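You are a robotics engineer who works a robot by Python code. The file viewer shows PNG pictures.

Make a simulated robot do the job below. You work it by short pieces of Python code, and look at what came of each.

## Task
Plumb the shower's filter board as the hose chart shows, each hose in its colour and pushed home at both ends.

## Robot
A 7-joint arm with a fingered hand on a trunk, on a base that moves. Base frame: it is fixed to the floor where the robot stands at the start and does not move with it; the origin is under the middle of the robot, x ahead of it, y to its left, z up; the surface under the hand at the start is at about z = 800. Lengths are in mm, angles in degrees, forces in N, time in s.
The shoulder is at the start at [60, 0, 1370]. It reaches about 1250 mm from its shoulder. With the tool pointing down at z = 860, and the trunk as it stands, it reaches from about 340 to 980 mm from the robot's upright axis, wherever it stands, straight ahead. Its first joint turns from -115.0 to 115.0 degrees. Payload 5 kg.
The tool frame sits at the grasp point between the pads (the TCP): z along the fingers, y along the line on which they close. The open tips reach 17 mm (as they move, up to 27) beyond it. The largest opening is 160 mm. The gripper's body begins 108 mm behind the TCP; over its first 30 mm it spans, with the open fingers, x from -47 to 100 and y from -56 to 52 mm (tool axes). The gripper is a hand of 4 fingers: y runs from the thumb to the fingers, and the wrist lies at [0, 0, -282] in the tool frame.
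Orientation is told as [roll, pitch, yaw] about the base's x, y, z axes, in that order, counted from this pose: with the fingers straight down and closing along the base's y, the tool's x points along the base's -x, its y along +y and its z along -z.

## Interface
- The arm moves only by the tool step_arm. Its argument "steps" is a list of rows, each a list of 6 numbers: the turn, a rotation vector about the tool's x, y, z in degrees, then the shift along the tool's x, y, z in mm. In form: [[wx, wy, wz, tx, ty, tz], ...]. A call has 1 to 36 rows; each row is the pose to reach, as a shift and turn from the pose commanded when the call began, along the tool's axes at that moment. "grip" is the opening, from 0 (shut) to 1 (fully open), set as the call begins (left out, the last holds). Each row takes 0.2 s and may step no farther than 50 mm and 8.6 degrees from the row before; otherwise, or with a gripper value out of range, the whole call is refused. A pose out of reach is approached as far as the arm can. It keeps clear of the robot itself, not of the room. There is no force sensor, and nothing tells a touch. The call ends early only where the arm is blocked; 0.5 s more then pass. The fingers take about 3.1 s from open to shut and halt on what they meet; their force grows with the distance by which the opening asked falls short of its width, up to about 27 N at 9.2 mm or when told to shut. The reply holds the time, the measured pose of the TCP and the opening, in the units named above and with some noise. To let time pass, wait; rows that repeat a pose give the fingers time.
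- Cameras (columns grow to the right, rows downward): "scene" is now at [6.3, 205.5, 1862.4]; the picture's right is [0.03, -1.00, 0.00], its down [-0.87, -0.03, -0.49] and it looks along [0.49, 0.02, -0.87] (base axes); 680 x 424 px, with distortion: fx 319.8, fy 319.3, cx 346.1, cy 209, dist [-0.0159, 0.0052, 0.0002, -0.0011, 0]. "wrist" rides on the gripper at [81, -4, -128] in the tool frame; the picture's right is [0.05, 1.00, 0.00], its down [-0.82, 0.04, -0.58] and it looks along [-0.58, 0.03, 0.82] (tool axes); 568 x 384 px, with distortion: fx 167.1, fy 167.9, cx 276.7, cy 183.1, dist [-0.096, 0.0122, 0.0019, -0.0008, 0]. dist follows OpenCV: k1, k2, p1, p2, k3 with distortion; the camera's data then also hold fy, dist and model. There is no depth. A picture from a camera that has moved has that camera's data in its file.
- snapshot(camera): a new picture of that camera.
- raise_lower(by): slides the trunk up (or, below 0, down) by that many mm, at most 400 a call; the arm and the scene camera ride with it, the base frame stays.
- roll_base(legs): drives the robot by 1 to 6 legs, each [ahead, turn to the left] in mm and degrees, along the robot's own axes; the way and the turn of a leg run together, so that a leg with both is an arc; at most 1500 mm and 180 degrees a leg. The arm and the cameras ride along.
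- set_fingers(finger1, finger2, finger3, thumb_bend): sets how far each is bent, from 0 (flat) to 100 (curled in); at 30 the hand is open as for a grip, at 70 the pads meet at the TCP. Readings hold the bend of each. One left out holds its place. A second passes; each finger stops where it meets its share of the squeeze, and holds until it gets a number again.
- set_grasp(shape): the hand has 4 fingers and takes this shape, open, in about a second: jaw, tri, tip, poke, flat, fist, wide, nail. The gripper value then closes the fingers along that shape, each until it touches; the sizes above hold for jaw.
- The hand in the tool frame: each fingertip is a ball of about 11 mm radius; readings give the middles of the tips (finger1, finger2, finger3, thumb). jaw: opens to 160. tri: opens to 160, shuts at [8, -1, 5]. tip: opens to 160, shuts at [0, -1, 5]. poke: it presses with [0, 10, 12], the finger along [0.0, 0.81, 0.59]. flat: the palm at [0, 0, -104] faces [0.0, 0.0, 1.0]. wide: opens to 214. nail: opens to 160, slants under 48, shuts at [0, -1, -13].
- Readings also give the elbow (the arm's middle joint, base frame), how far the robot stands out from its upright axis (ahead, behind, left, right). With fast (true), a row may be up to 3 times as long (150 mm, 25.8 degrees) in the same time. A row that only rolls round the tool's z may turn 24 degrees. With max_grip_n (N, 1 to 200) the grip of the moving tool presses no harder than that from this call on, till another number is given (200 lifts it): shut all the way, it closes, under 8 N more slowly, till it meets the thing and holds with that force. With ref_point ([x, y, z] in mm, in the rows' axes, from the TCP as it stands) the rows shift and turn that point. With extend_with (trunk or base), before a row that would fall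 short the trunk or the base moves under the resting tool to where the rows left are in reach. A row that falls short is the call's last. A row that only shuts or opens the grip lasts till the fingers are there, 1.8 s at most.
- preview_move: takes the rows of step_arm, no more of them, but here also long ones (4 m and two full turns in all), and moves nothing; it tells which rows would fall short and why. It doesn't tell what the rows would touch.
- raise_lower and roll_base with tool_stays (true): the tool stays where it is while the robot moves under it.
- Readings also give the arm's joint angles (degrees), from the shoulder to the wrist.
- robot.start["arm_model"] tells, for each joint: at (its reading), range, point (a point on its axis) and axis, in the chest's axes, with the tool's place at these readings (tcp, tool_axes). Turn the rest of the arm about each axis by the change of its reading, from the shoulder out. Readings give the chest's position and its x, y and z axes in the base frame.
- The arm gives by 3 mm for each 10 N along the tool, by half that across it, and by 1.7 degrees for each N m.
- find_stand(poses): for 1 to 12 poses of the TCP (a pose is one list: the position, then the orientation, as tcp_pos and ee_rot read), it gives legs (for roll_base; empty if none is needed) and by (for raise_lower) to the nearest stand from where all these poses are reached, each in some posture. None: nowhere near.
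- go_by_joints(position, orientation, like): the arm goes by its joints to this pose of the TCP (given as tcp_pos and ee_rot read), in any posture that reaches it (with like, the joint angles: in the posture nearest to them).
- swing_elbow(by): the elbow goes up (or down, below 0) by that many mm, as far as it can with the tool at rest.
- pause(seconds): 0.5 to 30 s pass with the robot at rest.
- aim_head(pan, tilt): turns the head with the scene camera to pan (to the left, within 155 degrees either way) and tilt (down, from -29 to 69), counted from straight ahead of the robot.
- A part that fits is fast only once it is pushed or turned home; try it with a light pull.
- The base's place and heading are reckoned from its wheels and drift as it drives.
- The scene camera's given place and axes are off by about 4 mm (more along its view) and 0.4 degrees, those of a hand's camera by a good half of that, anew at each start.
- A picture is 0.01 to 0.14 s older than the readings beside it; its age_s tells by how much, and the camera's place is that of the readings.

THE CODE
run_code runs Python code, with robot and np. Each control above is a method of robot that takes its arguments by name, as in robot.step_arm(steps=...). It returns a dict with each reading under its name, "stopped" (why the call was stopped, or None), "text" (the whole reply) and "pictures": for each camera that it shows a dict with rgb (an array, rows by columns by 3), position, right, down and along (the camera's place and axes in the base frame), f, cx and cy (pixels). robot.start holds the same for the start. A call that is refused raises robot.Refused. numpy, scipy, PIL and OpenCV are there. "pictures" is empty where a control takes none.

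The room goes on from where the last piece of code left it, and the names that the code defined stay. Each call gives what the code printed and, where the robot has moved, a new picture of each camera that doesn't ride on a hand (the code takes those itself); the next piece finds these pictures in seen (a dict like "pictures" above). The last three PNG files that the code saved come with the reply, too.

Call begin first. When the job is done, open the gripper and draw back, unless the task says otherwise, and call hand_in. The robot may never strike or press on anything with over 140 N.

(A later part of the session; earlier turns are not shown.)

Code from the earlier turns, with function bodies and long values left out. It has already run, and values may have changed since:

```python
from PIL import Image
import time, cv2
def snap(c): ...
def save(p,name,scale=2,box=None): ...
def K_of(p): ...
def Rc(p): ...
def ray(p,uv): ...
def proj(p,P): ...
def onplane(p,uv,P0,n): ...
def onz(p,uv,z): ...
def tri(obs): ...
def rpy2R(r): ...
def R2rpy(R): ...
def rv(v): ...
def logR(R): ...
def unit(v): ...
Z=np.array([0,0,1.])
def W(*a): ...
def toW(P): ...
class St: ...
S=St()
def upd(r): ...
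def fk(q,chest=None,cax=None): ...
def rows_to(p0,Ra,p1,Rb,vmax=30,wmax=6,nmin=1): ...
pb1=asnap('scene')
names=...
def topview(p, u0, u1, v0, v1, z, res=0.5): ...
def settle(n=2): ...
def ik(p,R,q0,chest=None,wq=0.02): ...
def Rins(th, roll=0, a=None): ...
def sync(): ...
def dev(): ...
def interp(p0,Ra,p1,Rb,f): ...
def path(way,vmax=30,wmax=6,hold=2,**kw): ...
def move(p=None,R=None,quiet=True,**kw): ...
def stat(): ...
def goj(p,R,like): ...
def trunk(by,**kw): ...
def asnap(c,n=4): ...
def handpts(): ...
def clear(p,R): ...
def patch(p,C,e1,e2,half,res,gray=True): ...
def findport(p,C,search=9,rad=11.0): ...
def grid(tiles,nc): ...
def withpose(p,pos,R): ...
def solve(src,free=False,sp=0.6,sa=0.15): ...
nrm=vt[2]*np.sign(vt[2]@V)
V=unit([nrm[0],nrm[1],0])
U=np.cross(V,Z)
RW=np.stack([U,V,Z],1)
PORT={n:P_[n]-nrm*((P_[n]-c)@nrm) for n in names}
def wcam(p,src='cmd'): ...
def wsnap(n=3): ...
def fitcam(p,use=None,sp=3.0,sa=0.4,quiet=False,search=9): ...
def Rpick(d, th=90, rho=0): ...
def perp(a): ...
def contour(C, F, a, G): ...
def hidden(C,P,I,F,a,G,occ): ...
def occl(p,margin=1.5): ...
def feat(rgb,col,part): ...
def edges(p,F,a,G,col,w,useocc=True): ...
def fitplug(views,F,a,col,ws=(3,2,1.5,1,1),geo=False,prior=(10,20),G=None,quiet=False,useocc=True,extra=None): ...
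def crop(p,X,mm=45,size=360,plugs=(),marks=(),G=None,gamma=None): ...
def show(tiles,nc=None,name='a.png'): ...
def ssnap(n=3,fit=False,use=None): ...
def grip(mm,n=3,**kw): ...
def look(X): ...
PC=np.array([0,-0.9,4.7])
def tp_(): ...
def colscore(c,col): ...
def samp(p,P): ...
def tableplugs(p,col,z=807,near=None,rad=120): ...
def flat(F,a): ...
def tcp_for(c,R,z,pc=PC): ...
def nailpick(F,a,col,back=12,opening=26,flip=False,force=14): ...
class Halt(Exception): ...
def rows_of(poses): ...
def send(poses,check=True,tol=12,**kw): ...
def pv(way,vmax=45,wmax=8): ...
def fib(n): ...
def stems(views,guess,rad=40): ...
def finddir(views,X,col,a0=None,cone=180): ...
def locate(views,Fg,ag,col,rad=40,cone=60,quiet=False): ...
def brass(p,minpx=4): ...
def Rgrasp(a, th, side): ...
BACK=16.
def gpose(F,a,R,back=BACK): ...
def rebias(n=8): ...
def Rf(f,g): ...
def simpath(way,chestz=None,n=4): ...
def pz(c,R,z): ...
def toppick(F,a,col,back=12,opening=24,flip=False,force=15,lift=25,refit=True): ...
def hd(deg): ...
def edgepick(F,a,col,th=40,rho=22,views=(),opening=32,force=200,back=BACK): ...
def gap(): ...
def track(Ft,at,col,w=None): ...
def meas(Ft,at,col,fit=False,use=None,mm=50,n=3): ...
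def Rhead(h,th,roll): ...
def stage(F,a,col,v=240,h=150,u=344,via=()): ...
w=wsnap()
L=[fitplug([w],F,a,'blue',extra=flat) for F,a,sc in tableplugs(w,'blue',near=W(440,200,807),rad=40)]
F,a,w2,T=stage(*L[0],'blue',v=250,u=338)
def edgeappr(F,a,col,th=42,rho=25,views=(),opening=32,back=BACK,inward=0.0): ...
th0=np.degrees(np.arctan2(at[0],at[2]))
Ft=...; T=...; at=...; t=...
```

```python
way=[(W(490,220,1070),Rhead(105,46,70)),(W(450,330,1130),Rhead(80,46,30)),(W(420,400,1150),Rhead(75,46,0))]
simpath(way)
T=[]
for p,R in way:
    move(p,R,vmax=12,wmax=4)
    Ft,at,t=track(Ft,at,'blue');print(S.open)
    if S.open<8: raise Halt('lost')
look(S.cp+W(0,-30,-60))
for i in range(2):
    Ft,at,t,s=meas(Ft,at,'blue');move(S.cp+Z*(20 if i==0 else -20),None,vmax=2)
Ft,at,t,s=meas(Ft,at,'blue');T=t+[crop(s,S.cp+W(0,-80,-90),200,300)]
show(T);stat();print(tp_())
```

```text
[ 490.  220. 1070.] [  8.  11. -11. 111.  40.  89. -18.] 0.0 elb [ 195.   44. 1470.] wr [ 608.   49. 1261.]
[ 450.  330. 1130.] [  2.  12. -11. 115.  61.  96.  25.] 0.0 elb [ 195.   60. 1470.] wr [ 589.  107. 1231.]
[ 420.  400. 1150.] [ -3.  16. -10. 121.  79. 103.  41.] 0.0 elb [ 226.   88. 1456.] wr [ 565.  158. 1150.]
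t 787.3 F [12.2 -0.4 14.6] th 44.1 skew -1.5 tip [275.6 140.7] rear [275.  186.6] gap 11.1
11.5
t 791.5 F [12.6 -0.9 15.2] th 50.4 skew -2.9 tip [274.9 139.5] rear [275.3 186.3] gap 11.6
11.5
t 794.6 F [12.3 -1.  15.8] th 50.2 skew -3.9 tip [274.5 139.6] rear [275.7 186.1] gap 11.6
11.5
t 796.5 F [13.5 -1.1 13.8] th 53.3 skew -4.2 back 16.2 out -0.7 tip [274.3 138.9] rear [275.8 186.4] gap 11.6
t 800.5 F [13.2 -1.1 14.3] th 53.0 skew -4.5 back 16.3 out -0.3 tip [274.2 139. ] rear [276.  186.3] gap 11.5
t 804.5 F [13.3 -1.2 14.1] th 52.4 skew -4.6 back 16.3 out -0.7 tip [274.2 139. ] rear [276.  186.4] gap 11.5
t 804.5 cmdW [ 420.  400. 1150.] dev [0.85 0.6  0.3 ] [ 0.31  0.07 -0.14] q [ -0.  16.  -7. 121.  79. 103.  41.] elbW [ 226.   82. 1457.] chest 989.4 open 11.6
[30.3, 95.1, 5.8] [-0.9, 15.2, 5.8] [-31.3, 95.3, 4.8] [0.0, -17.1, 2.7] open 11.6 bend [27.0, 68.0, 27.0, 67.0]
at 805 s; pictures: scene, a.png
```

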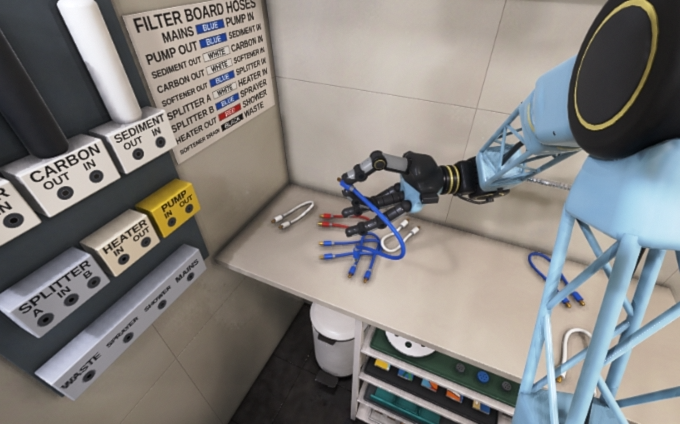

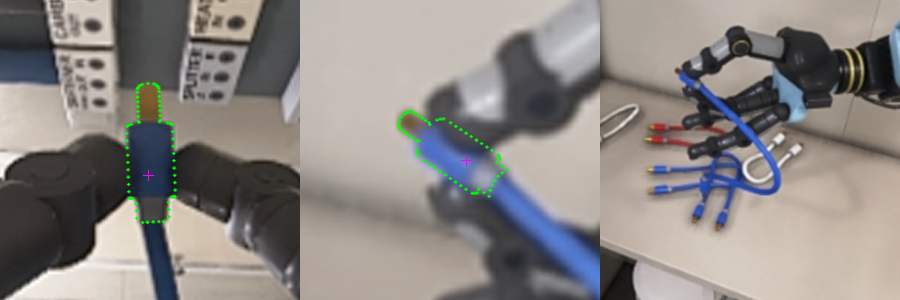

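```python
NRM=nrm.copy()
def Rplug(at,roll=0,a=None):
    # tool orientation that puts the held plug axis along a, wrist offset to the side given by roll
    a=NRM if a is None else unit(a)
    side=rv(-a*roll)@unit(np.cross(a,Z))
    st=unit(np.cross(np.array([0,1.,0]),at))   # side direction in tool frame
    A=np.stack([at,st,np.cross(at,st)],1);B=np.stack([a,side,np.cross(a,side)],1)
    return B@A.T
LT=15.0
def both(Ft,at,col,use=None,n=3,mm=40,wfit=True,size=400,marks=()):
    w=wsnap(n);s=ssnap(n)
    s,xs,ns=fitcam(s,use=use,sp=1.2,sa=0.15,search=6,quiet=True)
    xw,nw=None,0
    if wfit: w,xw,nw=fitcam(w,use=use,sp=0.6,sa=0.12,search=5,quiet=True)
    F,a=fitplug([w,s],S.cp+S.cR@Ft,S.cR@at,col,ws=(2.5,1.5,1,1),prior=(3,6),quiet=True)
    Ft,at=S.cR.T@(F-S.cp),S.cR.T@a
    d=Ft-PC;th=np.arctan2(at[0],at[2])
    print('t',S.r['clock'],'ports',ns,nw,'xw',xw,'F',Ft.round(1),'th %.1f skew %.1f'%(np.degrees(th),np.degrees(np.arcsin(at[1]))),'back %.1f out %.1f'%(d@at,-(d[0]*np.cos(th)-d[2]*np.sin(th))),'open',S.open)
    S.w,S.s=w,s
    return Ft,at,[crop(p,F-3*a,mm,size,[(F,a)],marks,gamma=0.7) for p in (w,s)]
R=Rplug(at);print(toW(R.T),toW(R@at))
way=[(W(300,500,1200),R),(W(170,560,1230),R)]
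simpath(way)
path(way,vmax=15,wmax=3)
look(W(130,700,1170))
Ft,at,T=both(Ft,at,'blue');T.append(crop(S.s,S.cp+W(0,0,-90),220,400))
show(T);stat()
```

```text
[[ 0.61  0.79 -0.06]
 [-0.   -0.08 -1.  ]
 [-0.79  0.61 -0.05]] [-0.  1.  0.]
[ 300.  500. 1200.] [-17.  15.  -5. 113.  77. 105.  53.] 0.0 elb [ 192.  122. 1461.] wr [ 523.  328. 1213.]
[ 170.  560. 1230.] [-30.   7.  -4. 120.  85.  93.  57.] 0.0 elb [ 122.   98. 1480.] wr [ 393.  388. 1243.]
t 814.2 ports 17 7 xw [-0.38 -0.43 -0.4  -0.04  0.05 -0.08] F [13.3 -1.4 15. ] th 51.3 skew -5.2 back 16.8 out -0.3 open 11.5
t 814.2 cmdW [ 170.  560. 1230.] dev [-0.1   0.42 -1.8 ] [ 0.06 -0.06  0.06] q [-20.   7.   7. 120.  84.  92.  57.] elbW [ 129.   93. 1481.] chest 991.1 open 11.5
at 815 s; pictures: scene, a.png
```

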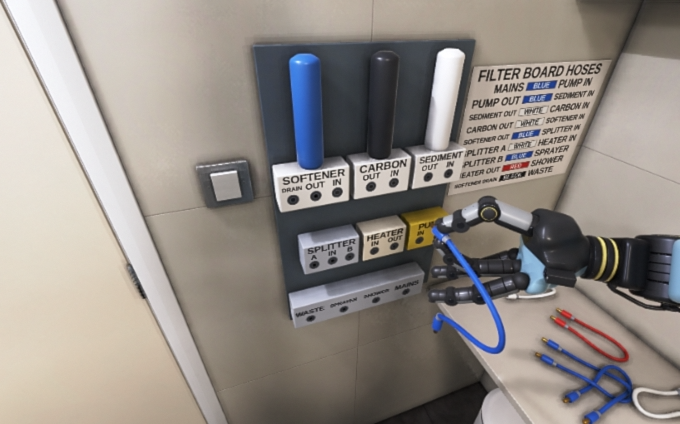

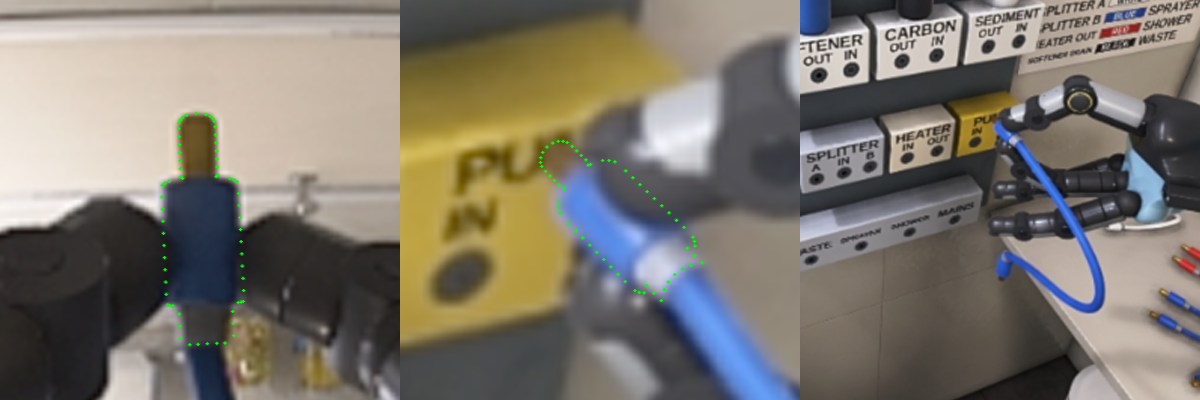

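```python
move(W(110,600,1225),Rplug(at),vmax=12)
Ft,at,T=both(Ft,at,'blue',size=300)
def ipose(port,Ft,at,gap,roll=0,du=0,dz=0):
    # sleeve front face 'gap' mm before the port face
    R=Rplug(at,roll);return PORT[port]-gap*NRM+du*U+dz*Z-R@Ft,R
p,R=ipose('SOF_OUT',Ft,at,60);move(p,R,vmax=12)
p,R=ipose('SOF_OUT',Ft,at,LT+10);move(p,R,vmax=6,hold=3)
Ft2,at2,t=both(Ft,at,'blue',size=300,marks=[PORT['SOF_OUT']]);T+=t
T.append(crop(S.s,S.cp+W(0,0,-90),220,300))
show(T);stat()
```

```text
t 819.4 ports 16 7 xw [-0.7  -0.05  0.13  0.09  0.1   0.18] F [13.1 -1.5 15.2] th 50.7 skew -4.9 back 16.7 out -0.2 open 11.5
t 827.2 ports 7 3 xw [-0.72 -0.25  0.14 -0.15  0.02 -0.14] F [12.3 -1.8 15.6] th 49.4 skew -5.2 back 16.4 out 0.2 open 11.5
t 827.2 cmdW [  23.43  709.76 1220.75] dev [-1.34  0.12 -0.45] [-0.02 -0.11  0.28] q [-27.  13.  25. 114.  96.  68.  56.] elbW [ 143.  144. 1469.] chest 990.7 open 11.5
at 828 s; pictures: scene, a.png
```

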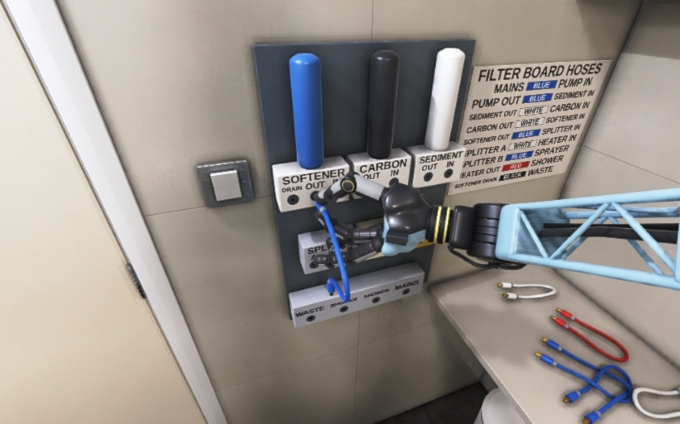

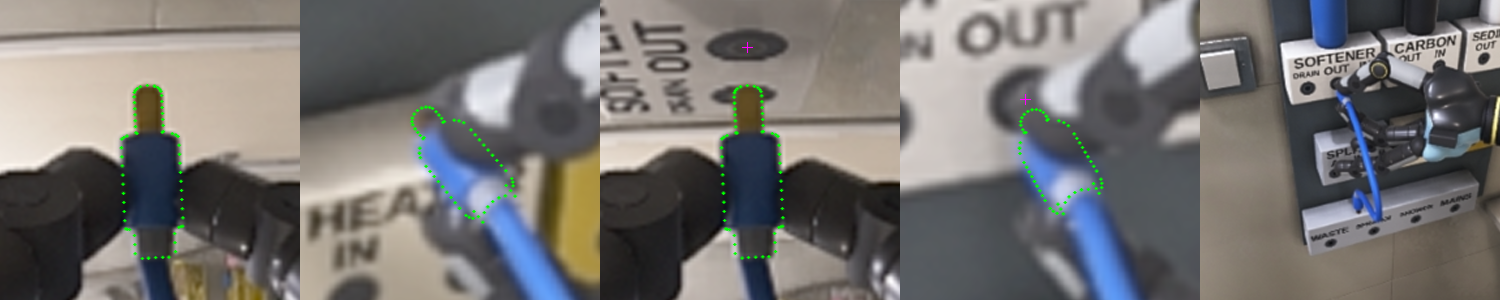

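```python
Ft,at=(Ft+Ft2)/2,unit(at+at2)
def step_in(port,Ft,at,col,gaps,roll=0,du=0,dz=0,maxlag=4.5,keep=()):
    T=[];R=Rplug(at,roll)
    for g in gaps:
        p,R=ipose(port,Ft,at,g,roll,du,dz);move(p,R,vmax=2,hold=2)
        w=wsnap(1);d,r_=dev()
        F,a=fitplug([w],S.cp+S.cR@Ft,S.cR@at,col,ws=(2,1),prior=(1.5,3),quiet=True)
        print('gap',g,'dev',toW(d),toW(r_),'front',proj(w,F).round(1),'rear',proj(w,F-31*a).round(1),'open',S.open)
        if g in keep: T.append(crop(w,S.cp+S.cR@Ft,35,300,gamma=0.7))
        if -d@V>maxlag or S.open<9: print('stop');T.append(crop(w,S.cp+S.cR@Ft,35,300,gamma=0.7));break
    return T
T=step_in('SOF_OUT',Ft,at,'blue',[17,14,12,10,8,6,4,2,0],keep=(14,10,6,2,0))
show(T)
```

```text
gap 17 dev [ 1.55  0.78 -0.83] [ 0.18 -0.12  0.32] front [274.9 153.7] rear [276.6 186.1] open 11.6
gap 14 dev [ 0.03  0.08 -0.34] [ 0.04 -0.14  0.32] front [274.9 153.8] rear [276.8 186.3] open 11.6
gap 12 dev [ 0.19  1.03 -0.24] [ 0.04 -0.14  0.32] front [275.  153.4] rear [276.6 186.1] open 11.6
gap 10 dev [ 0.02 -0.81 -0.35] [ 0.18 -0.12  0.22] front [274.9 153.7] rear [276.3 186.3] open 11.6
gap 8 dev [ 0.55 -1.65 -0.66] [ 0.04 -0.14  0.42] front [275.  153.8] rear [276.4 186.5] open 11.6
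gap 6 dev [ 0.07  0.13 -0.26] [ 0.04 -0.14  0.42] front [275.1 153.9] rear [276.7 186.4] open 11.6
gap 4 dev [-0.92 -0.97  0.03] [ 0.2  -0.26  0.32] front [275.1 154. ] rear [276.6 186.7] open 11.6
gap 2 dev [ 0.07 -2.48 -0.17] [ 0.2  -0.26  0.42] front [275.1 154.2] rear [276.4 186.8] open 11.6
gap 0 dev [ 0.99 -5.2  -0.68] [ 0.2  -0.26  0.42] front [275.1 154.3] rear [276.6 186.9] open 11.6
stop
at 841 s; pictures: scene, a.png
```

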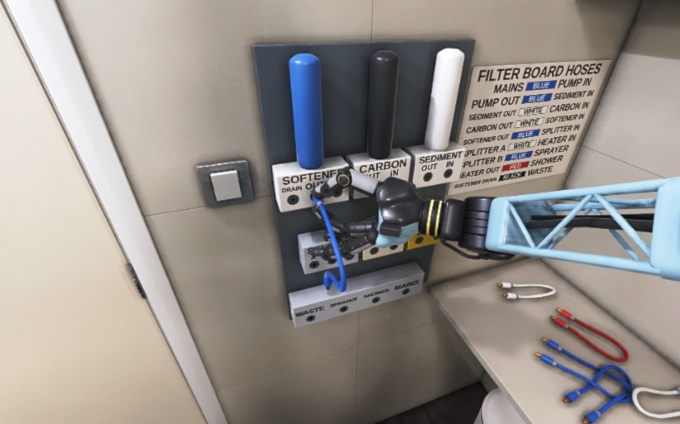

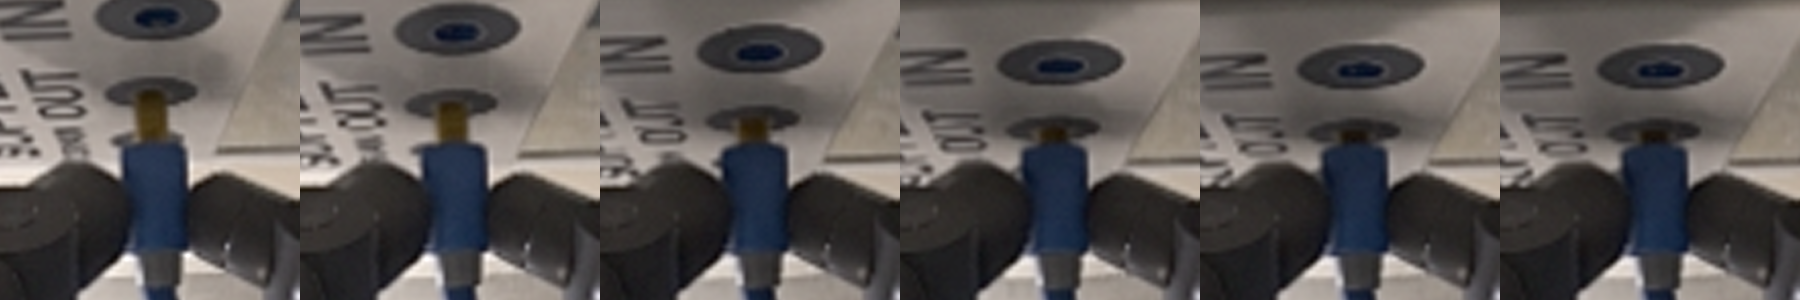

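```python
def portgap(w,port):
    # true gap from the picture: position of a neighbouring port along the view
    o=[]
    for n in names:
        if n!=port and np.linalg.norm(PORT[n]-PORT[port])<125:
            f=findport(w,PORT[n],search=9,rad=11.4)
            if f: o.append((n,np.round(f['uv'],1).tolist()))
    return o
T=[crop(wsnap(3),S.cp+S.cR@Ft,22,400,gamma=0.6)]
for g in (-1.5,-3,-4.5):
    step_in('SOF_OUT',Ft,at,'blue',[g],maxlag=20)
    T.append(crop(wsnap(3),S.cp+S.cR@Ft,22,400,gamma=0.6))
show(T)
```

```text
gap -1.5 dev [ 0.96 -3.82 -0.09] [ 0.26 -0.19  0.52] front [275.1 154.4] rear [276.6 187. ] open 11.6
gap -3 dev [ 0.72 -3.28  0.01] [ 0.26 -0.19  0.52] front [275.2 154.6] rear [276.6 187.1] open 11.6
gap -4.5 dev [ 1.04 -3.37  0.3 ] [ 0.26 -0.19  0.52] front [274.9 153.6] rear [276.6 186.9] open 11.6
at 844 s; pictures: scene, a.png
```

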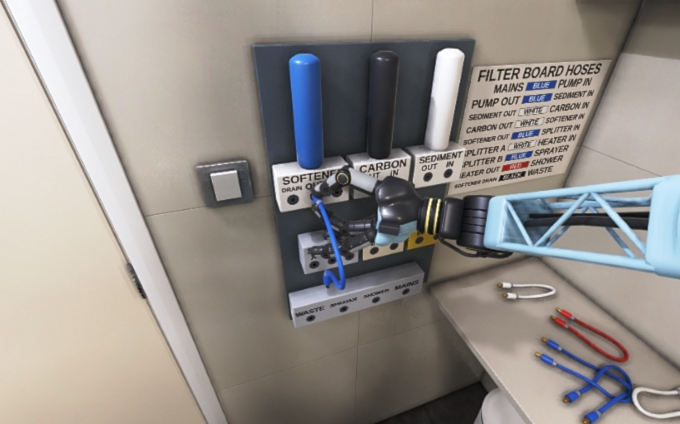

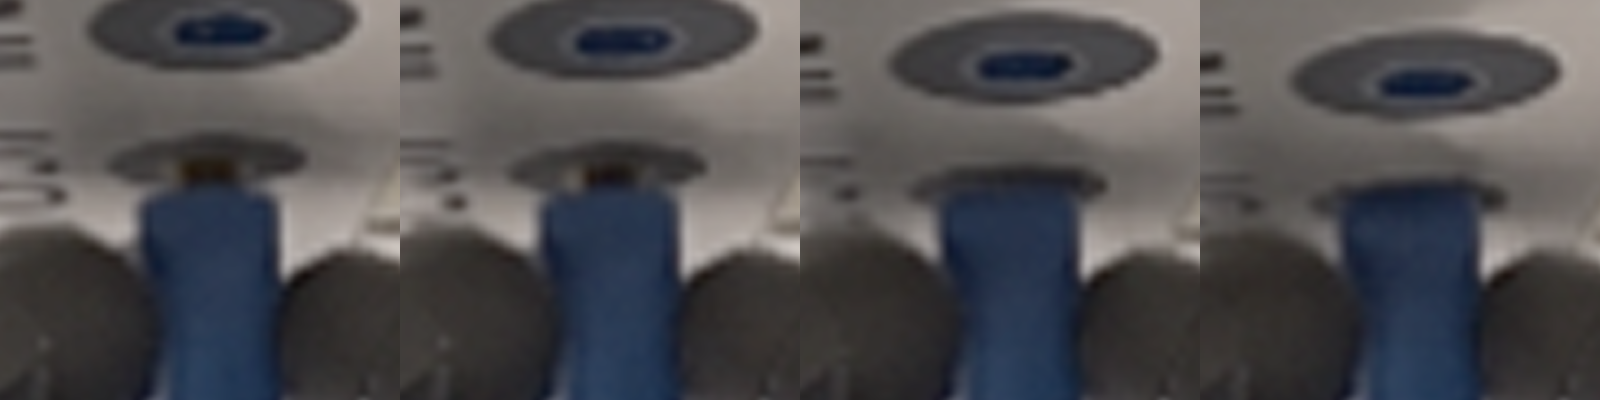

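```python
T=[]
for g in (-6,-7.5,-3,0,2):
    step_in('SOF_OUT',Ft,at,'blue',[g],maxlag=20)
    T.append(crop(wsnap(3),S.cp+S.cR@Ft,22,320,gamma=0.6))
show(T)
```

```text
gap -6 dev [ 1.06 -4.65  0.3 ] [ 0.18 -0.12  0.72] front [275.1 153.8] rear [276.7 187.1] open 11.6
gap -7.5 dev [ 0.95 -5.87  0.6 ] [ 0.4  -0.17  0.71] front [275.4 153.9] rear [276.8 187.1] open 11.5
gap -3 dev [ 0.87 -1.72  0.41] [ 0.18 -0.12  0.42] front [275.  153.4] rear [276.9 186.8] open 11.4
gap 0 dev [0.92 0.87 0.22] [ 0.18 -0.12  0.22] front [275. 153.] rear [276.6 186. ] open 11.2
gap 2 dev [0.77 2.71 0.03] [ 0.18 -0.12  0.22] front [274.9 152.7] rear [276.5 185.9] open 11.2
at 849 s; pictures: scene, a.png
```

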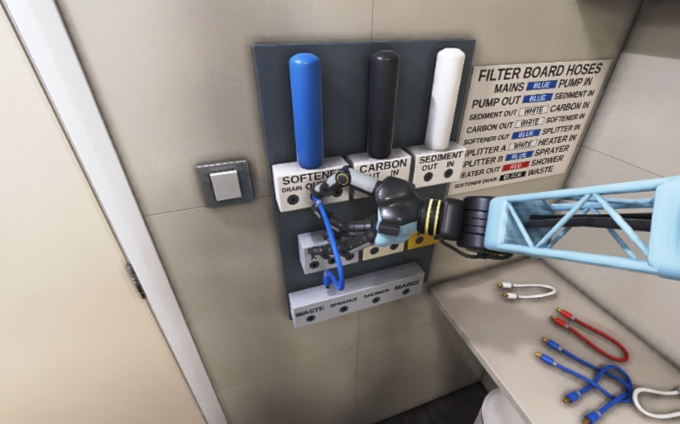

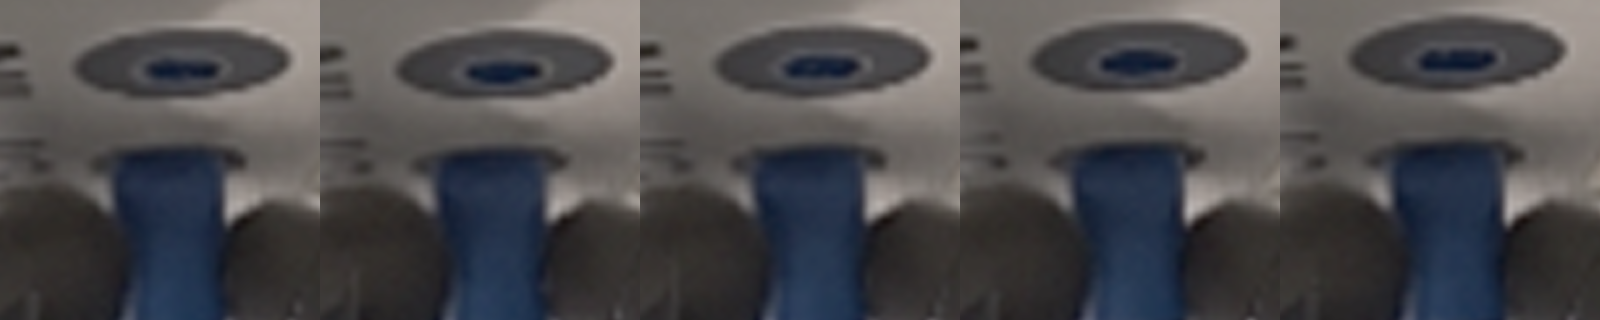

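```python
def release(port,Ft,at,roll=0,out=70,opening=36,g=-0.8):
    p,R=ipose(port,Ft,at,g,roll);move(p,R,vmax=2,hold=1)
    side=rv(-NRM*roll)@U;d=unit(side*0.8-NRM*0.6)
    send([(p,R)]*3+[(p-NRM*2,R),(p-NRM*5+d*2,R)]+[(p-NRM*5+d*k,R) for k in np.arange(8,out+1,8)]+[(p-NRM*5+d*out,R)]*2,grip=opening/160)
release('SOF_OUT',Ft,at)
move(S.cp+W(110,-10,-30),None,vmax=15)
upd(robot.pause(seconds=2))
w=wsnap();s=ssnap(3,True)
def faceview(p,u0=-80,u1=400,z0=820,z1=1320,res=0.6,off=0):
    uu=np.arange(u0,u1,res);zz=np.arange(z1,z0,-res);A,B=np.meshgrid(uu,zz)
    P=np.stack([A,np.full_like(A,755-off),B],-1).reshape(-1,3)@RW.T
    uv=proj(p,P).reshape(len(zz),len(uu),2).astype(np.float32)
    im=cv2.remap(p['rgb'],uv[...,0],uv[...,1],cv2.INTER_CUBIC)
    for u in range(int(np.ceil(u0/50))*50,u1,50): x=int((u-u0)/res);cv2.line(im,(x,0),(x,12),(255,0,255));cv2.putText(im,str(u),(x-12,26),0,0.45,(255,0,255))
    for z in range(int(np.ceil(z0/50))*50,z1,50): y=int((z1-z)/res);cv2.line(im,(0,y),(12,y),(255,0,255));cv2.putText(im,str(z),(14,y+4),0,0.45,(255,0,255))
    return im
Image.fromarray(faceview(fitcam(pb1,search=14,sp=5,sa=0.5,quiet=True)[0],res=0.8)).save('b.png')
show([crop(s,W(30,700,1110),190,600),crop(w,W(20,690,1120),220,600,gamma=0.7)]);stat()
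```

```text
fitcam 13 rms 0.092 [-0.73 -0.75  0.29 -0.04  0.04  0.03]
t 858.6 cmdW [ 189.62  678.68 1190.54] dev [ 0.02  0.12 -0.44] [-0.05  0.07 -0.08] q [-17.  19.  19. 109.  86.  80.  57.] elbW [ 210.  157. 1446.] chest 990.9 open 36.6
at 859 s; pictures: scene, b.png, a.png
```

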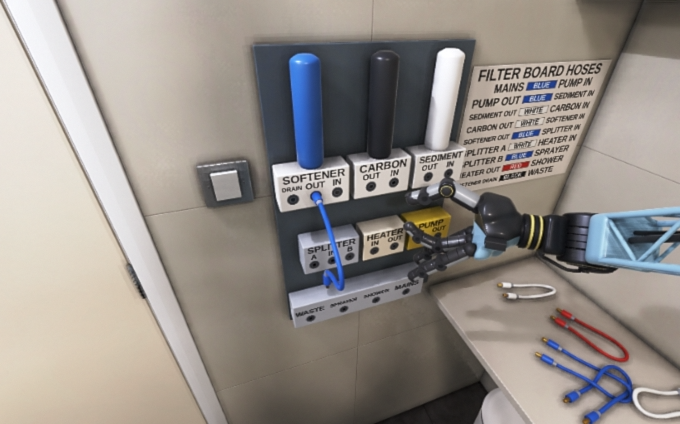

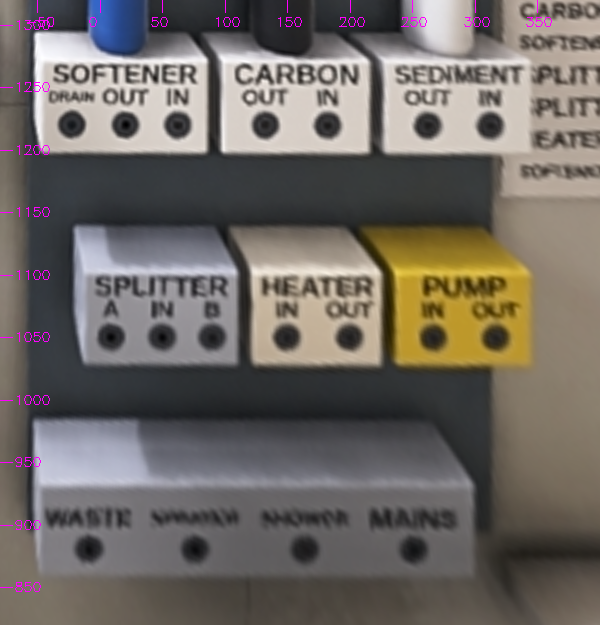

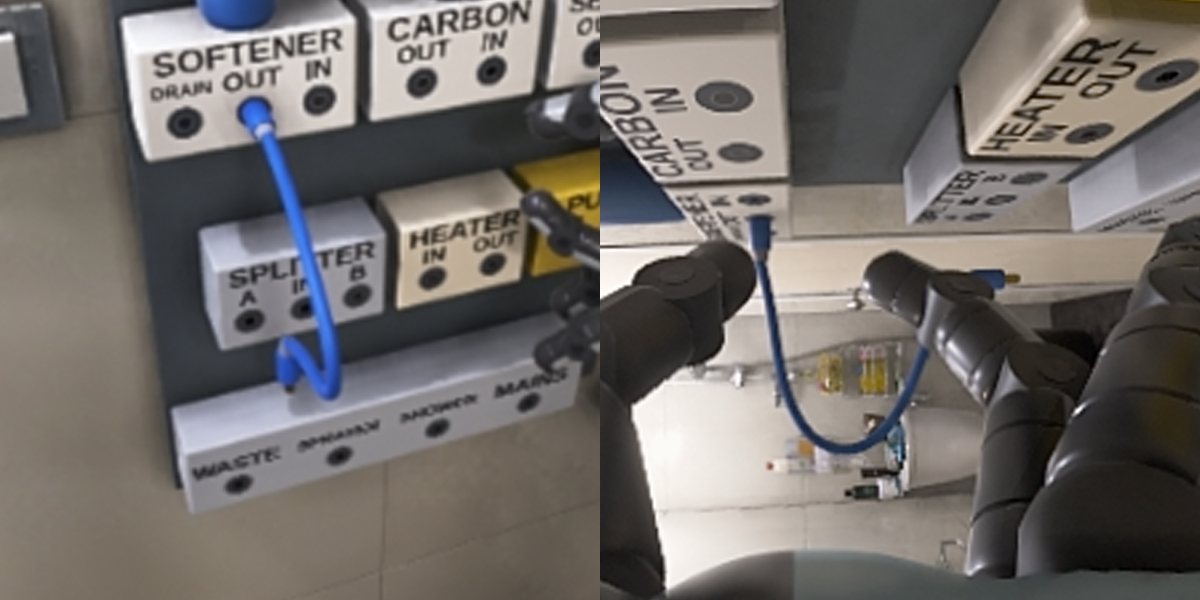

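```python
def chain(x,pts,n=3):
    o=[]
    for (p,r),(q,s_) in zip(pts[:-1],pts[1:]):
        for f in np.linspace(0,1,n,endpoint=False): o.append([x,p[0]+(q[0]-p[0])*f,p[1]+(q[1]-p[1])*f,r+(s_-r)*f])
    o.append([x,pts[-1][0][0],pts[-1][0][1],pts[-1][1]]);return o
def handmodel(opening=12,idle='bent'):
    h=(opening-12)/2;M=[];Lb=[]
    def add(l,o): M.extend(o);Lb.extend([l]*len(o))
    add('f2',chain(0,[((16+h,6),11.5),((37+h*.85,-10),13),((57+h*.45,-43),14),((38,-98),15)]))
    add('th',chain(0,[((-17.5-h,4),13.5),((-40-h*.85,-14),15),((-64-h*.5,-45),17),((-42,-108),20)]))
    for x,l in((30,'f1'),(-30,'f3')):
        if idle in('bent','both'): add(l,chain(x,[((95,5),11.5),((88,-22),13),((68,-54),14),((38,-98),15)]))
        if idle in('flat','both'): add(l,chain(x,[((124,-14),11.5),((104,-33),13),((77,-59),14),((38,-98),15)]))
    add('palm',[[x,y,z,24] for x in(-23,0,23) for y in(-32,0,28) for z in(-128,-150)])
    add('cam',[[85,-4,-133,20],[62,-4,-150,12]])
    add('wrist',[[0,0,-185,40],[0,0,-215,45],[0,0,-250,55],[0,0,-282,62]])
    return np.array(M),np.array(Lb)
BOX={'row1':((-52,755,1198),(343,830,1273)),'row2':((-14,755,1028),(343,830,1103)),'row3':((-50,755.5,858),(299,830,933)),
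     'board':((-62,803,835),(350,900,1500)),'wall':((-2000,812,-100),(2000,900,2500)),'cans':((-8,760,1273),(315,830,1470)),
     'counter':((368,-390,770),(800,830,800)),'backwall':((792,-2000,0),(900,900,2500)),'switch':((-200,795,1190),(-85,830,1300)),
     'shelf':((595,-1400,1505),(800,830,2300)),'bar':((715,-430,1052),(800,190,1090)),'rack':((378,-230,0),(800,365,770)),'floor':((-2000,-2000,-100),(2000,2000,0))}
HOSE={}   # name -> (points Nx3 in base frame, radius array)
def clearance(p,R,opening=12,idle='bent',skip=(),top=4,hoses=True):
    M,Lb=handmodel(opening,idle);Q=toW(M[:,:3]@R.T+p);o={}
    for n,(lo,hi) in BOX.items():
        lo,hi=np.array(lo),np.array(hi);e=np.maximum(lo-Q,Q-hi)
        d=np.linalg.norm(np.clip(e,0,None),axis=1)+np.minimum(e.max(1),0)-M[:,3]
        for l in set(Lb): o[(l,n)]=d[Lb==l].min()
    if hoses:
        for n,(P,r) in HOSE.items():
            if n in skip: continue
            d=(np.linalg.norm(Q[:,None]-toW(P)[None],axis=2)-r[None]).min(1)-M[:,3]
            for l in set(Lb): o[(l,n)]=d[Lb==l].min()
    return [(str(k[0])+'/'+k[1],int(round(v))) for k,v in sorted(o.items(),key=lambda kv:kv[1])[:top]]
def drawhand(p,size=500,mm=200,opening=None,idle='flat'):
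    X=p['cp']+p['cR']@np.array([0,20,-90]);im=crop(p,X,mm,size);u0=proj(p,X);k=size/(2*mm*p['f']/((X-p['position'])@p['along']))
    M,_=handmodel(opening or S.open,idle)
    for m in M:
        Pw=p['cp']+p['cR']@m[:3];q=(proj(p,Pw)-u0)*k+size/2
        cv2.circle(im,tuple(q.round().astype(int)),int(m[3]*p['f']/((Pw-p['position'])@p['along'])*k),(0,255,0),1)
    return im
T=[drawhand(s)]
grip(90,1);move(W(170,660,1060),Rins(45,0),vmax=15);grip(90,3)
w=wsnap();s=ssnap(3,True)
F,a=locate([w,s],W(22,705,1005),-Z,'blue',rad=60,cone=40)
T+=[crop(w,W(20,680,1080),200,500,[(F,a)],gamma=0.7),crop(s,F,60,500,[(F,a)])]
show(T)
```

```text
fitcam 15 rms 0.104 [-0.92 -0.6  -0.12 -0.02  0.05  0.04]
Traceback (most recent call last):
  File "code77", line 46, in <module>
    F,a=locate([w,s],W(22,705,1005),-Z,'blue',rad=60,cone=40)
        ~~~~~~^^^^^^^^^^^^^^^^^^^^^^^^^^^^^^^^^^^^^^^^^^^^^^^
  File "code37", line 39, in locate
    if not Xs: raise Halt('no stem found')
               ^^^^^^^^^^^^^^^^^^^^^^^^^^^
Halt: no stem found
at 863 s; pictures: scene
```

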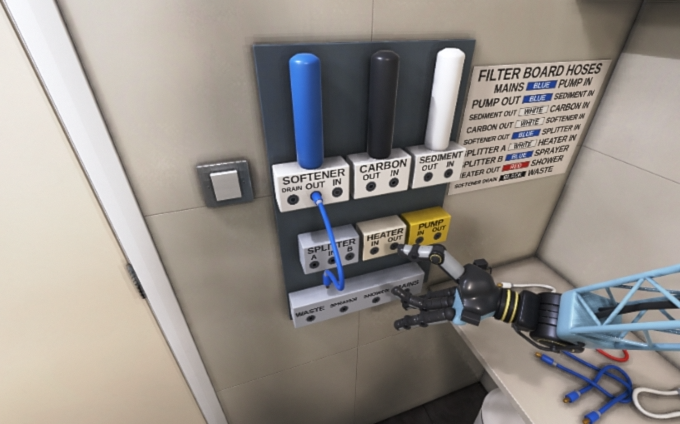

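```python
def locate2(views,Fg,ag,col,rad=60,cone=15,quiet=False,**kw):
    p=views[0];best=(-1,None,None)
    for x,y,n in brass(p,4):
        d=ray(p,(x,y));w=Fg+7*ag-p['position']
        if np.linalg.norm(w-(w@d)*d)>rad: continue
        for t in np.arange(w@d-rad,w@d+rad,1.5):
            X=p['position']+t*d;sc=0
            for q in views:
                e=unit(np.cross(ag,X-q['position']))
                sc+=colscore(samp(q,[X-ag*s+e*k for s in(10,15,20,25,29) for k in(-6,-3,0,3,6)]),col).mean()
                sc-=0.4*colscore(samp(q,[X-ag*s+e*k for s in(10,15,20) for k in(-12,12)]),col).mean()
            sc-=0.001*np.linalg.norm(X-Fg)
            if sc>best[0]: best=(sc,X)
    if best[1] is None: raise Halt('no stem')
    X=best[1];a=finddir(views,X,col,ag,cone) if cone>8 else ag
    return fitplug(views,X-7*a,a,col,ws=(3,2,1.5,1,1),quiet=quiet,**kw)
F,a=locate2([w,s],W(22,705,1005),-Z,'blue')
T+=[crop(w,W(20,680,1080),200,500,[(F,a)],gamma=0.7),crop(s,F,60,500,[(F,a)])]
show(T)
```

```text
plug F [  21.4   703.14 1042.29] a [0.021, -0.016, -1.0] [(66, 0.1), (37, 0.12)] sd [0.17 0.14 0.15 0.7  0.74]
at 863 s; pictures: a.png
```

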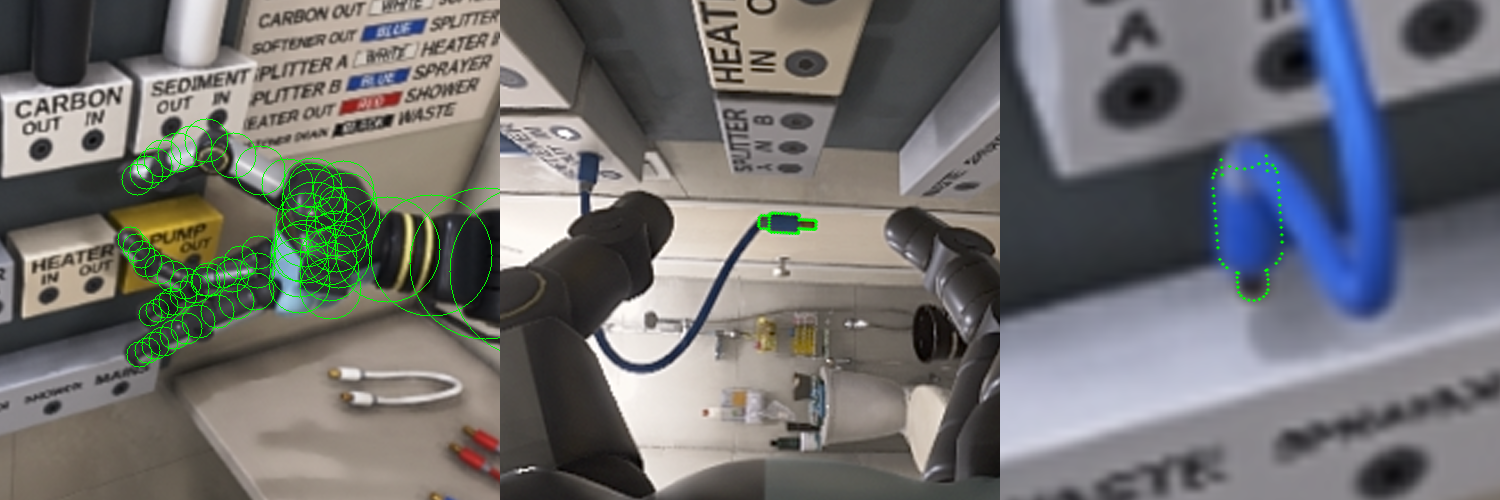

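```python
from scipy.interpolate import CubicSpline
def resamp(P,step=6):
    P=np.array(P,float);t=np.r_[0,np.cumsum(np.linalg.norm(np.diff(P,axis=0),axis=1))]
    return CubicSpline(t,P)(np.linspace(0,t[-1],int(t[-1]/step)+1))
def plugpts(F,a): return np.array([F-a*s for s in(3,11,19,28)]),np.array([7.7,7.7,7.7,5.5])
def sethose(name,pts,plugs):
    P=resamp(pts);r=np.full(len(P),4.)
    for F,a in plugs:
        q,rr=plugpts(F,a);P=np.r_[P,q];r=np.r_[r,rr]
    HOSE[name]=(P,r)
X0=W(20,680,1080);u0=proj(w,X0);k=500/(2*200*w['f']/((X0-w['position'])@w['along']))
px=np.array([(588,215),(592,300),(603,345),(640,369),(685,345),(715,290),(740,243),(758,223)])-[500,0]
Pp=onplane(w,(px-250)/k+u0,W(21,0,0),U);print(toW(Pp).round())
pts=np.r_[[PORT['SOF_OUT']-31*V],Pp[:-1],[F-32*a]]
print('len',np.linalg.norm(np.diff(resamp(pts),axis=0),axis=1).sum())
sethose('cur',pts,[(PORT['SOF_OUT'],V)])
def sidev(az): return np.cos(np.radians(az))*U-np.sin(np.radians(az))*V
for th in (35,45):
  for az in (-10,10,25,40,55,70):
    R=Rgrasp(a,th,sidev(az));print(th,az,clearance(gpose(F,a,R),R,28,'both'))
```

```text
[[  21.  703. 1214.]
 [  21.  635. 1202.]
 [  21.  601. 1190.]
 [  21.  584. 1159.]
 [  21.  604. 1126.]
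 [  21.  647. 1106.]
 [  21.  685. 1088.]
 [  21.  702. 1075.]]
len 315.9806721982736
35 -10 [('wrist/cans', -37), ('wrist/row1', -31), ('th/row2', -28), ('palm/row1', -17)]
35 10 [('th/row2', -21), ('f3/cur', -7), ('f2/cur', 0), ('palm/row1', 7)]
35 25 [('th/row2', -15), ('f2/cur', -7), ('f3/cur', 8), ('th/cur', 12)]
35 40 [('f2/cur', -10), ('f1/cur', -1), ('th/row2', 1), ('palm/cur', 4)]
35 55 [('f1/cur', -15), ('palm/cur', -14), ('f2/cur', 3), ('th/cur', 12)]
35 70 [('palm/cur', -22), ('f1/cur', -8), ('wrist/cur', -4), ('th/cur', 12)]
45 -10 [('wrist/row1', -48), ('wrist/cans', -41), ('th/row2', -29), ('palm/row1', -11)]
45 10 [('th/row2', -26), ('f3/cur', -15), ('f2/cur', 7), ('th/cur', 12)]
45 25 [('th/row2', -12), ('f3/cur', -2), ('f2/cur', -1), ('th/cur', 12)]
45 40 [('f2/cur', -14), ('th/row2', 5), ('f3/cur', 9), ('th/cur', 12)]
45 55 [('f2/cur', -10), ('palm/cur', 1), ('f1/cur', 2), ('th/cur', 12)]
45 70 [('palm/cur', -20), ('f1/cur', -5), ('f2/cur', 1), ('wrist/cur', 2)]
at 863 s; pictures: none, as the robot has not moved
```

```python
def hangpose(F,a,th,az,be,back=BACK):
    J=F-32*a;sd=sidev(az);tdir=np.cross(Z,sd)     # thumb direction
    ab=unit(np.cos(np.radians(be))*a+np.sin(np.radians(be))*tdir)
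    R=Rgrasp(ab,th,sd);Fb=J+32*ab
    return gpose(Fb,ab,R,back),R,Fb,ab
def search_hang(F,a,ths=(35,42,48),azs=range(-10,71,10),bes=(0,10,20,30),top=3,opening=28):
    o=[]
    for be in bes:
        l=[]
        for th in ths:
            for az in azs:
                p,R,_,_=hangpose(F,a,th,az,be);c=clearance(p,R,opening,'both',top=3);l.append((c[0][1]+0.2*c[1][1],th,az,be,c))
        l.sort(key=lambda x:-x[0])
        for x in l[:top]: print(x[1:])
search_hang(F,a,azs=range(0,66,5))
```

```text
(35, 45, 0, [('f2/cur', -5), ('f1/cur', -4), ('palm/cur', -2)])
(48, 30, 0, [('th/row2', -6), ('f2/cur', -2), ('f3/cur', 0)])
(42, 55, 0, [('f2/cur', -6), ('palm/cur', -4), ('f1/cur', -3)])
(48, 35, 10, [('f3/cur', -4), ('f2/cur', 0), ('th/row2', 4)])
(48, 40, 10, [('f2/cur', -4), ('f3/cur', -1), ('th/row2', 10)])
(42, 30, 10, [('f2/cur', -4), ('th/row2', -3), ('f3/cur', -2)])
(35, 25, 20, [('f3/cur', -3), ('f2/cur', -2), ('th/row2', 0)])
(42, 35, 20, [('f2/cur', -4), ('f3/cur', -3), ('palm/cur', 4)])
(48, 45, 20, [('palm/cur', -5), ('f2/cur', -3), ('f3/cur', -3)])
(48, 15, 30, [('th/row2', -1), ('f3/cur', 5), ('th/cur', 12)])
(48, 20, 30, [('f3/cur', -1), ('th/row2', 2), ('th/cur', 12)])
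(48, 10, 30, [('th/row2', -4), ('f3/cur', 9), ('th/cur', 12)])
at 863 s; pictures: none, as the robot has not moved
```

```python
def hangpose(F,a,th,az,be,back=BACK,shift=2.0):
    sd=sidev(az);tdir=np.cross(Z,sd)
    ab=unit(np.cos(np.radians(be))*a+np.sin(np.radians(be))*tdir)
    R=Rgrasp(ab,th,sd);c=F-(back-0.5)*a+shift*tdir;Fb=c+back*ab
    return gpose(Fb,ab,R,back),R,Fb,ab
for th,az,be in [(45,10,35),(45,15,35),(45,15,30),(45,20,35),(40,15,35),(40,15,30)]:
    p,R,Fb,ab=hangpose(F,a,th,az,be);print(th,az,be,clearance(p,R,32,'flat',top=3),clearance(p,R,12,'bent',top=2),clearance(p+30*sidev(az),R,32,'flat',top=2),ik(p,R,S.q)[0].round())
```

```text
45 10 35 [('th/row2', 5), ('th/cur', 6), ('f3/cur', 13)] [('th/cur', -1), ('th/row2', 11)] [('th/row2', 10), ('th/cur', 21)] [-37.  14.  20. 113.  66.  47. 117.]
45 15 35 [('th/cur', 6), ('th/row2', 8), ('f3/cur', 8)] [('th/cur', -1), ('f3/cur', 6)] [('th/row2', 15), ('th/cur', 21)] [-37.  12.  20. 116.  69.  42. 118.]
45 15 30 [('f3/cur', 3), ('th/row2', 3), ('th/cur', 7)] [('th/cur', 0), ('f3/cur', 1)] [('th/row2', 11), ('th/cur', 22)] [-38.  13.  20. 113.  63.  45. 127.]
45 20 35 [('f3/cur', 1), ('th/cur', 6), ('th/row2', 10)] [('th/cur', -1), ('f3/cur', 1)] [('th/row2', 20), ('th/cur', 21)] [-38.  10.  21. 118.  73.  37. 118.]
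40 15 35 [('f3/cur', -1), ('th/cur', 6), ('th/row2', 8)] [('f3/cur', -1), ('th/cur', -1)] [('th/row2', 16), ('th/cur', 21)] [-39.  10.  20. 116.  65.  37. 123.]
40 15 30 [('f3/cur', -5), ('th/row2', 4), ('th/cur', 7)] [('f3/cur', -6), ('th/cur', 0)] [('th/row2', 12), ('th/cur', 22)] [-40.  11.  19. 113.  57.  40. 133.]
at 863 s; pictures: none, as the robot has not moved
```

```python
th,az,be=45,13,33
p,R,Fb,ab=hangpose(F,a,th,az,be)
grip(32,1)
move(p+sidev(az)*110-V*15,R,wmax=5,vmax=20);stat()
move(p+sidev(az)*40,R,vmax=10)
w=wsnap();s=ssnap(3,True)
F,a=fitplug([w,s],F,a,'blue')
T=[crop(w,F-16*a,60,400,[(F,a)],gamma=0.7)]
p,R,Fb,ab=hangpose(F,a,th,az,be)
move(p,R,vmax=5,hold=3);stat()
w=wsnap();s=ssnap(3,True)
F2,a2=fitplug([w,s],F,a,'blue')
T+=[crop(q,F-16*a,60,400,[(F2,a2)],[S.cp+S.cR@PC],gamma=0.7) for q in (w,s)]
show(T)
```

```text
t 868.6 cmdW [ 131.3   662.34 1060.16] dev [-0.36  0.63  0.24] [-0.15  0.16  0.1 ] q [-28.  13.  17. 114.  62.  54. 116.] elbW [ 144.  145. 1470.] chest 990.9 open 31.9
fitcam 9 rms 0.107 [-0.29 -0.27  0.02  0.    0.    0.03]
plug F [  21.51  702.28 1041.37] a [0.031, -0.013, -0.999] [(63, 0.17), (40, 0.5)] sd [0.17 0.15 0.12 0.73 0.7 ]
t 873.8 cmdW [  24.03  701.17 1059.25] dev [-0.3   0.46  0.95] [ 0.07 -0.06  0.33] q [-26.  14.  33. 114.  62.  41. 123.] elbW [ 147.  152. 1468.] chest 990.4 open 31.9
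fitcam 10 rms 0.074 [-0.81 -0.4   0.49 -0.01  0.06  0.02]
plug F [  21.7   702.31 1041.04] a [0.014, -0.001, -1.0] [(63, 0.21), (16, 0.34)] sd [0.22 0.21 0.13 0.81 0.69]
at 874 s; pictures: scene, a.png
```

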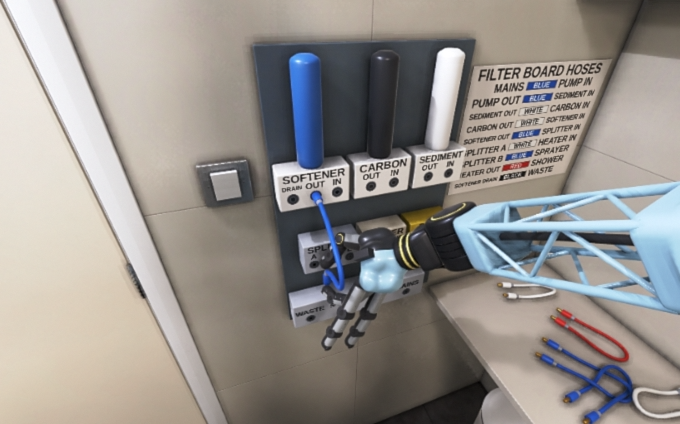

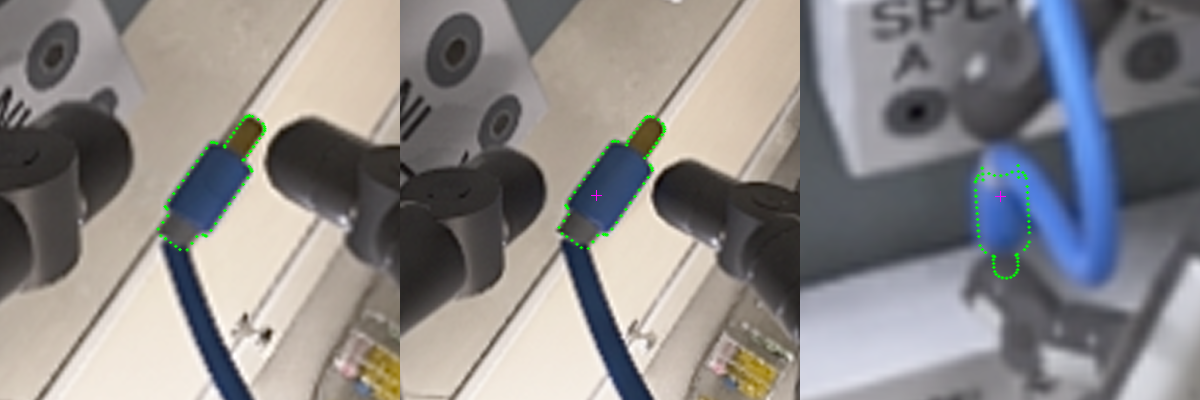

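```python
T=[]
for o in (26,21,17):
    grip(o,2);T.append(crop(wsnap(1),S.cp+S.cR@PC,40,300,gamma=0.7))
def firm(fs=(4,8,13,20,27),n=5):
    o=[]
    for f in fs: grip(0,n,max_grip_n=f);o.append(S.open)
    print('open',o)
firm()
Ft,at=PC+BACK*np.array([np.sin(np.radians(th)),0,np.cos(np.radians(th))]),np.array([np.sin(np.radians(th)),0,np.cos(np.radians(th))])
Ft,at,t=both(Ft,at,'blue',size=300,wfit=False)
show(T+t)
```

```text
open [14.2, 12.5, 12.4, 11.6, 11.7]
t 882.8 ports 9 0 xw None F [13.4  1.9 17.7] th 46.8 skew 0.7 back 18.7 out 0.3 open 11.7
at 883 s; pictures: scene, a.png
```

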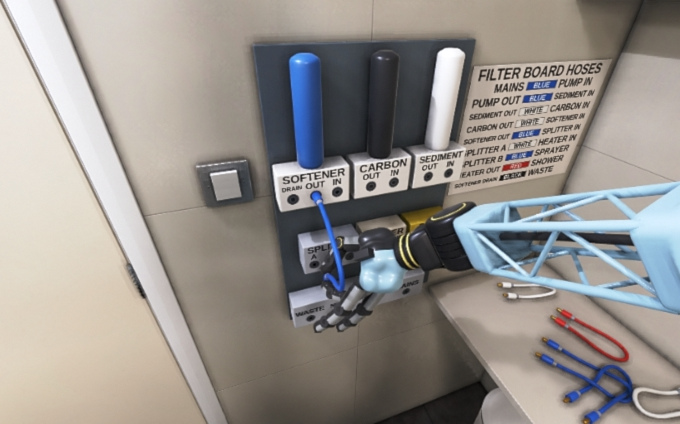

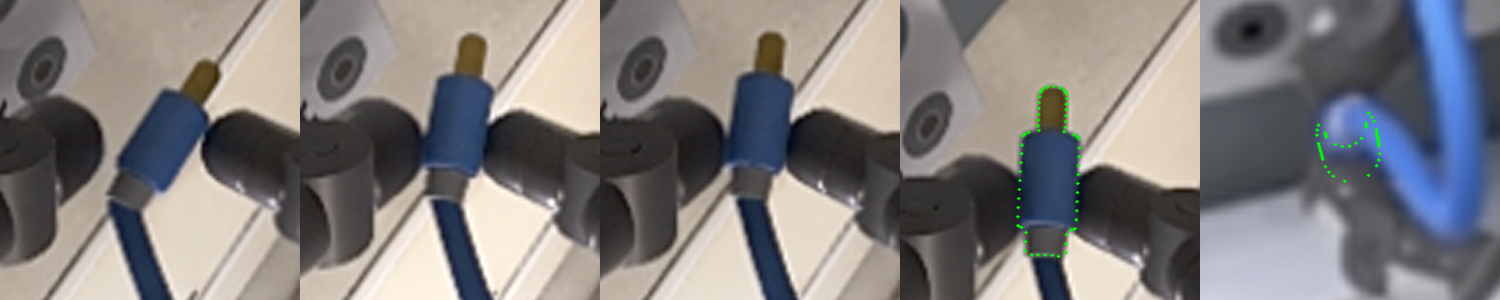

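```python
def pathclear(way,opening=12,idle='bent',n=5,skip=('cur',)):
    p0,Ra=S.cp,S.cR;worst=('',999)
    for p,R in way:
        for f in np.linspace(0,1,n+1)[1:]:
            c=clearance(*interp(p0,Ra,p,R,f),opening,idle,skip=skip,top=1)[0]
            if c[1]<worst[1]: worst=c
        p0,Ra=p,R
    return worst
p,R=ipose('SPL_IN',Ft,at,45)
print(pathclear([(p,R)]),clearance(*ipose('SPL_IN',Ft,at,-1),skip=('cur',)))
move(p,R,vmax=8,wmax=4)
Ft,at,T=both(Ft,at,'blue',size=300)
p,R=ipose('SPL_IN',Ft,at,LT+10);move(p,R,vmax=6,hold=3)
Ft2,at2,t=both(Ft,at,'blue',size=300,marks=[PORT['SPL_IN']]);T+=t
T.append(crop(S.s,S.cp+W(0,0,60),200,300))
show(T);stat()
```

```text
('th/row2', 22) [('th/row2', 5), ('f2/row2', 5), ('f1/row3', 13), ('cam/row2', 30)]
t 886.9 ports 15 5 xw [-0.16 -0.64  0.44 -0.08 -0.3  -0.22] F [14.4  0.8 16.2] th 46.0 skew 1.1 back 18.3 out -1.8 open 11.6
t 888.8 ports 12 4 xw [-0.32 -0.12  0.33 -0.01 -0.2  -0.17] F [13.9  1.  16.4] th 46.3 skew 1.2 back 18.2 out -1.1 open 11.6
t 888.8 cmdW [  50.9   708.48 1050.94] dev [-1.38  0.19 -1.54] [ 0.04 -0.12 -0.01] q [-15.  31.  38. 123. 103.  63.  23.] elbW [ 273.  213. 1401.] chest 990.4 open 11.6
at 889 s; pictures: scene, a.png
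```

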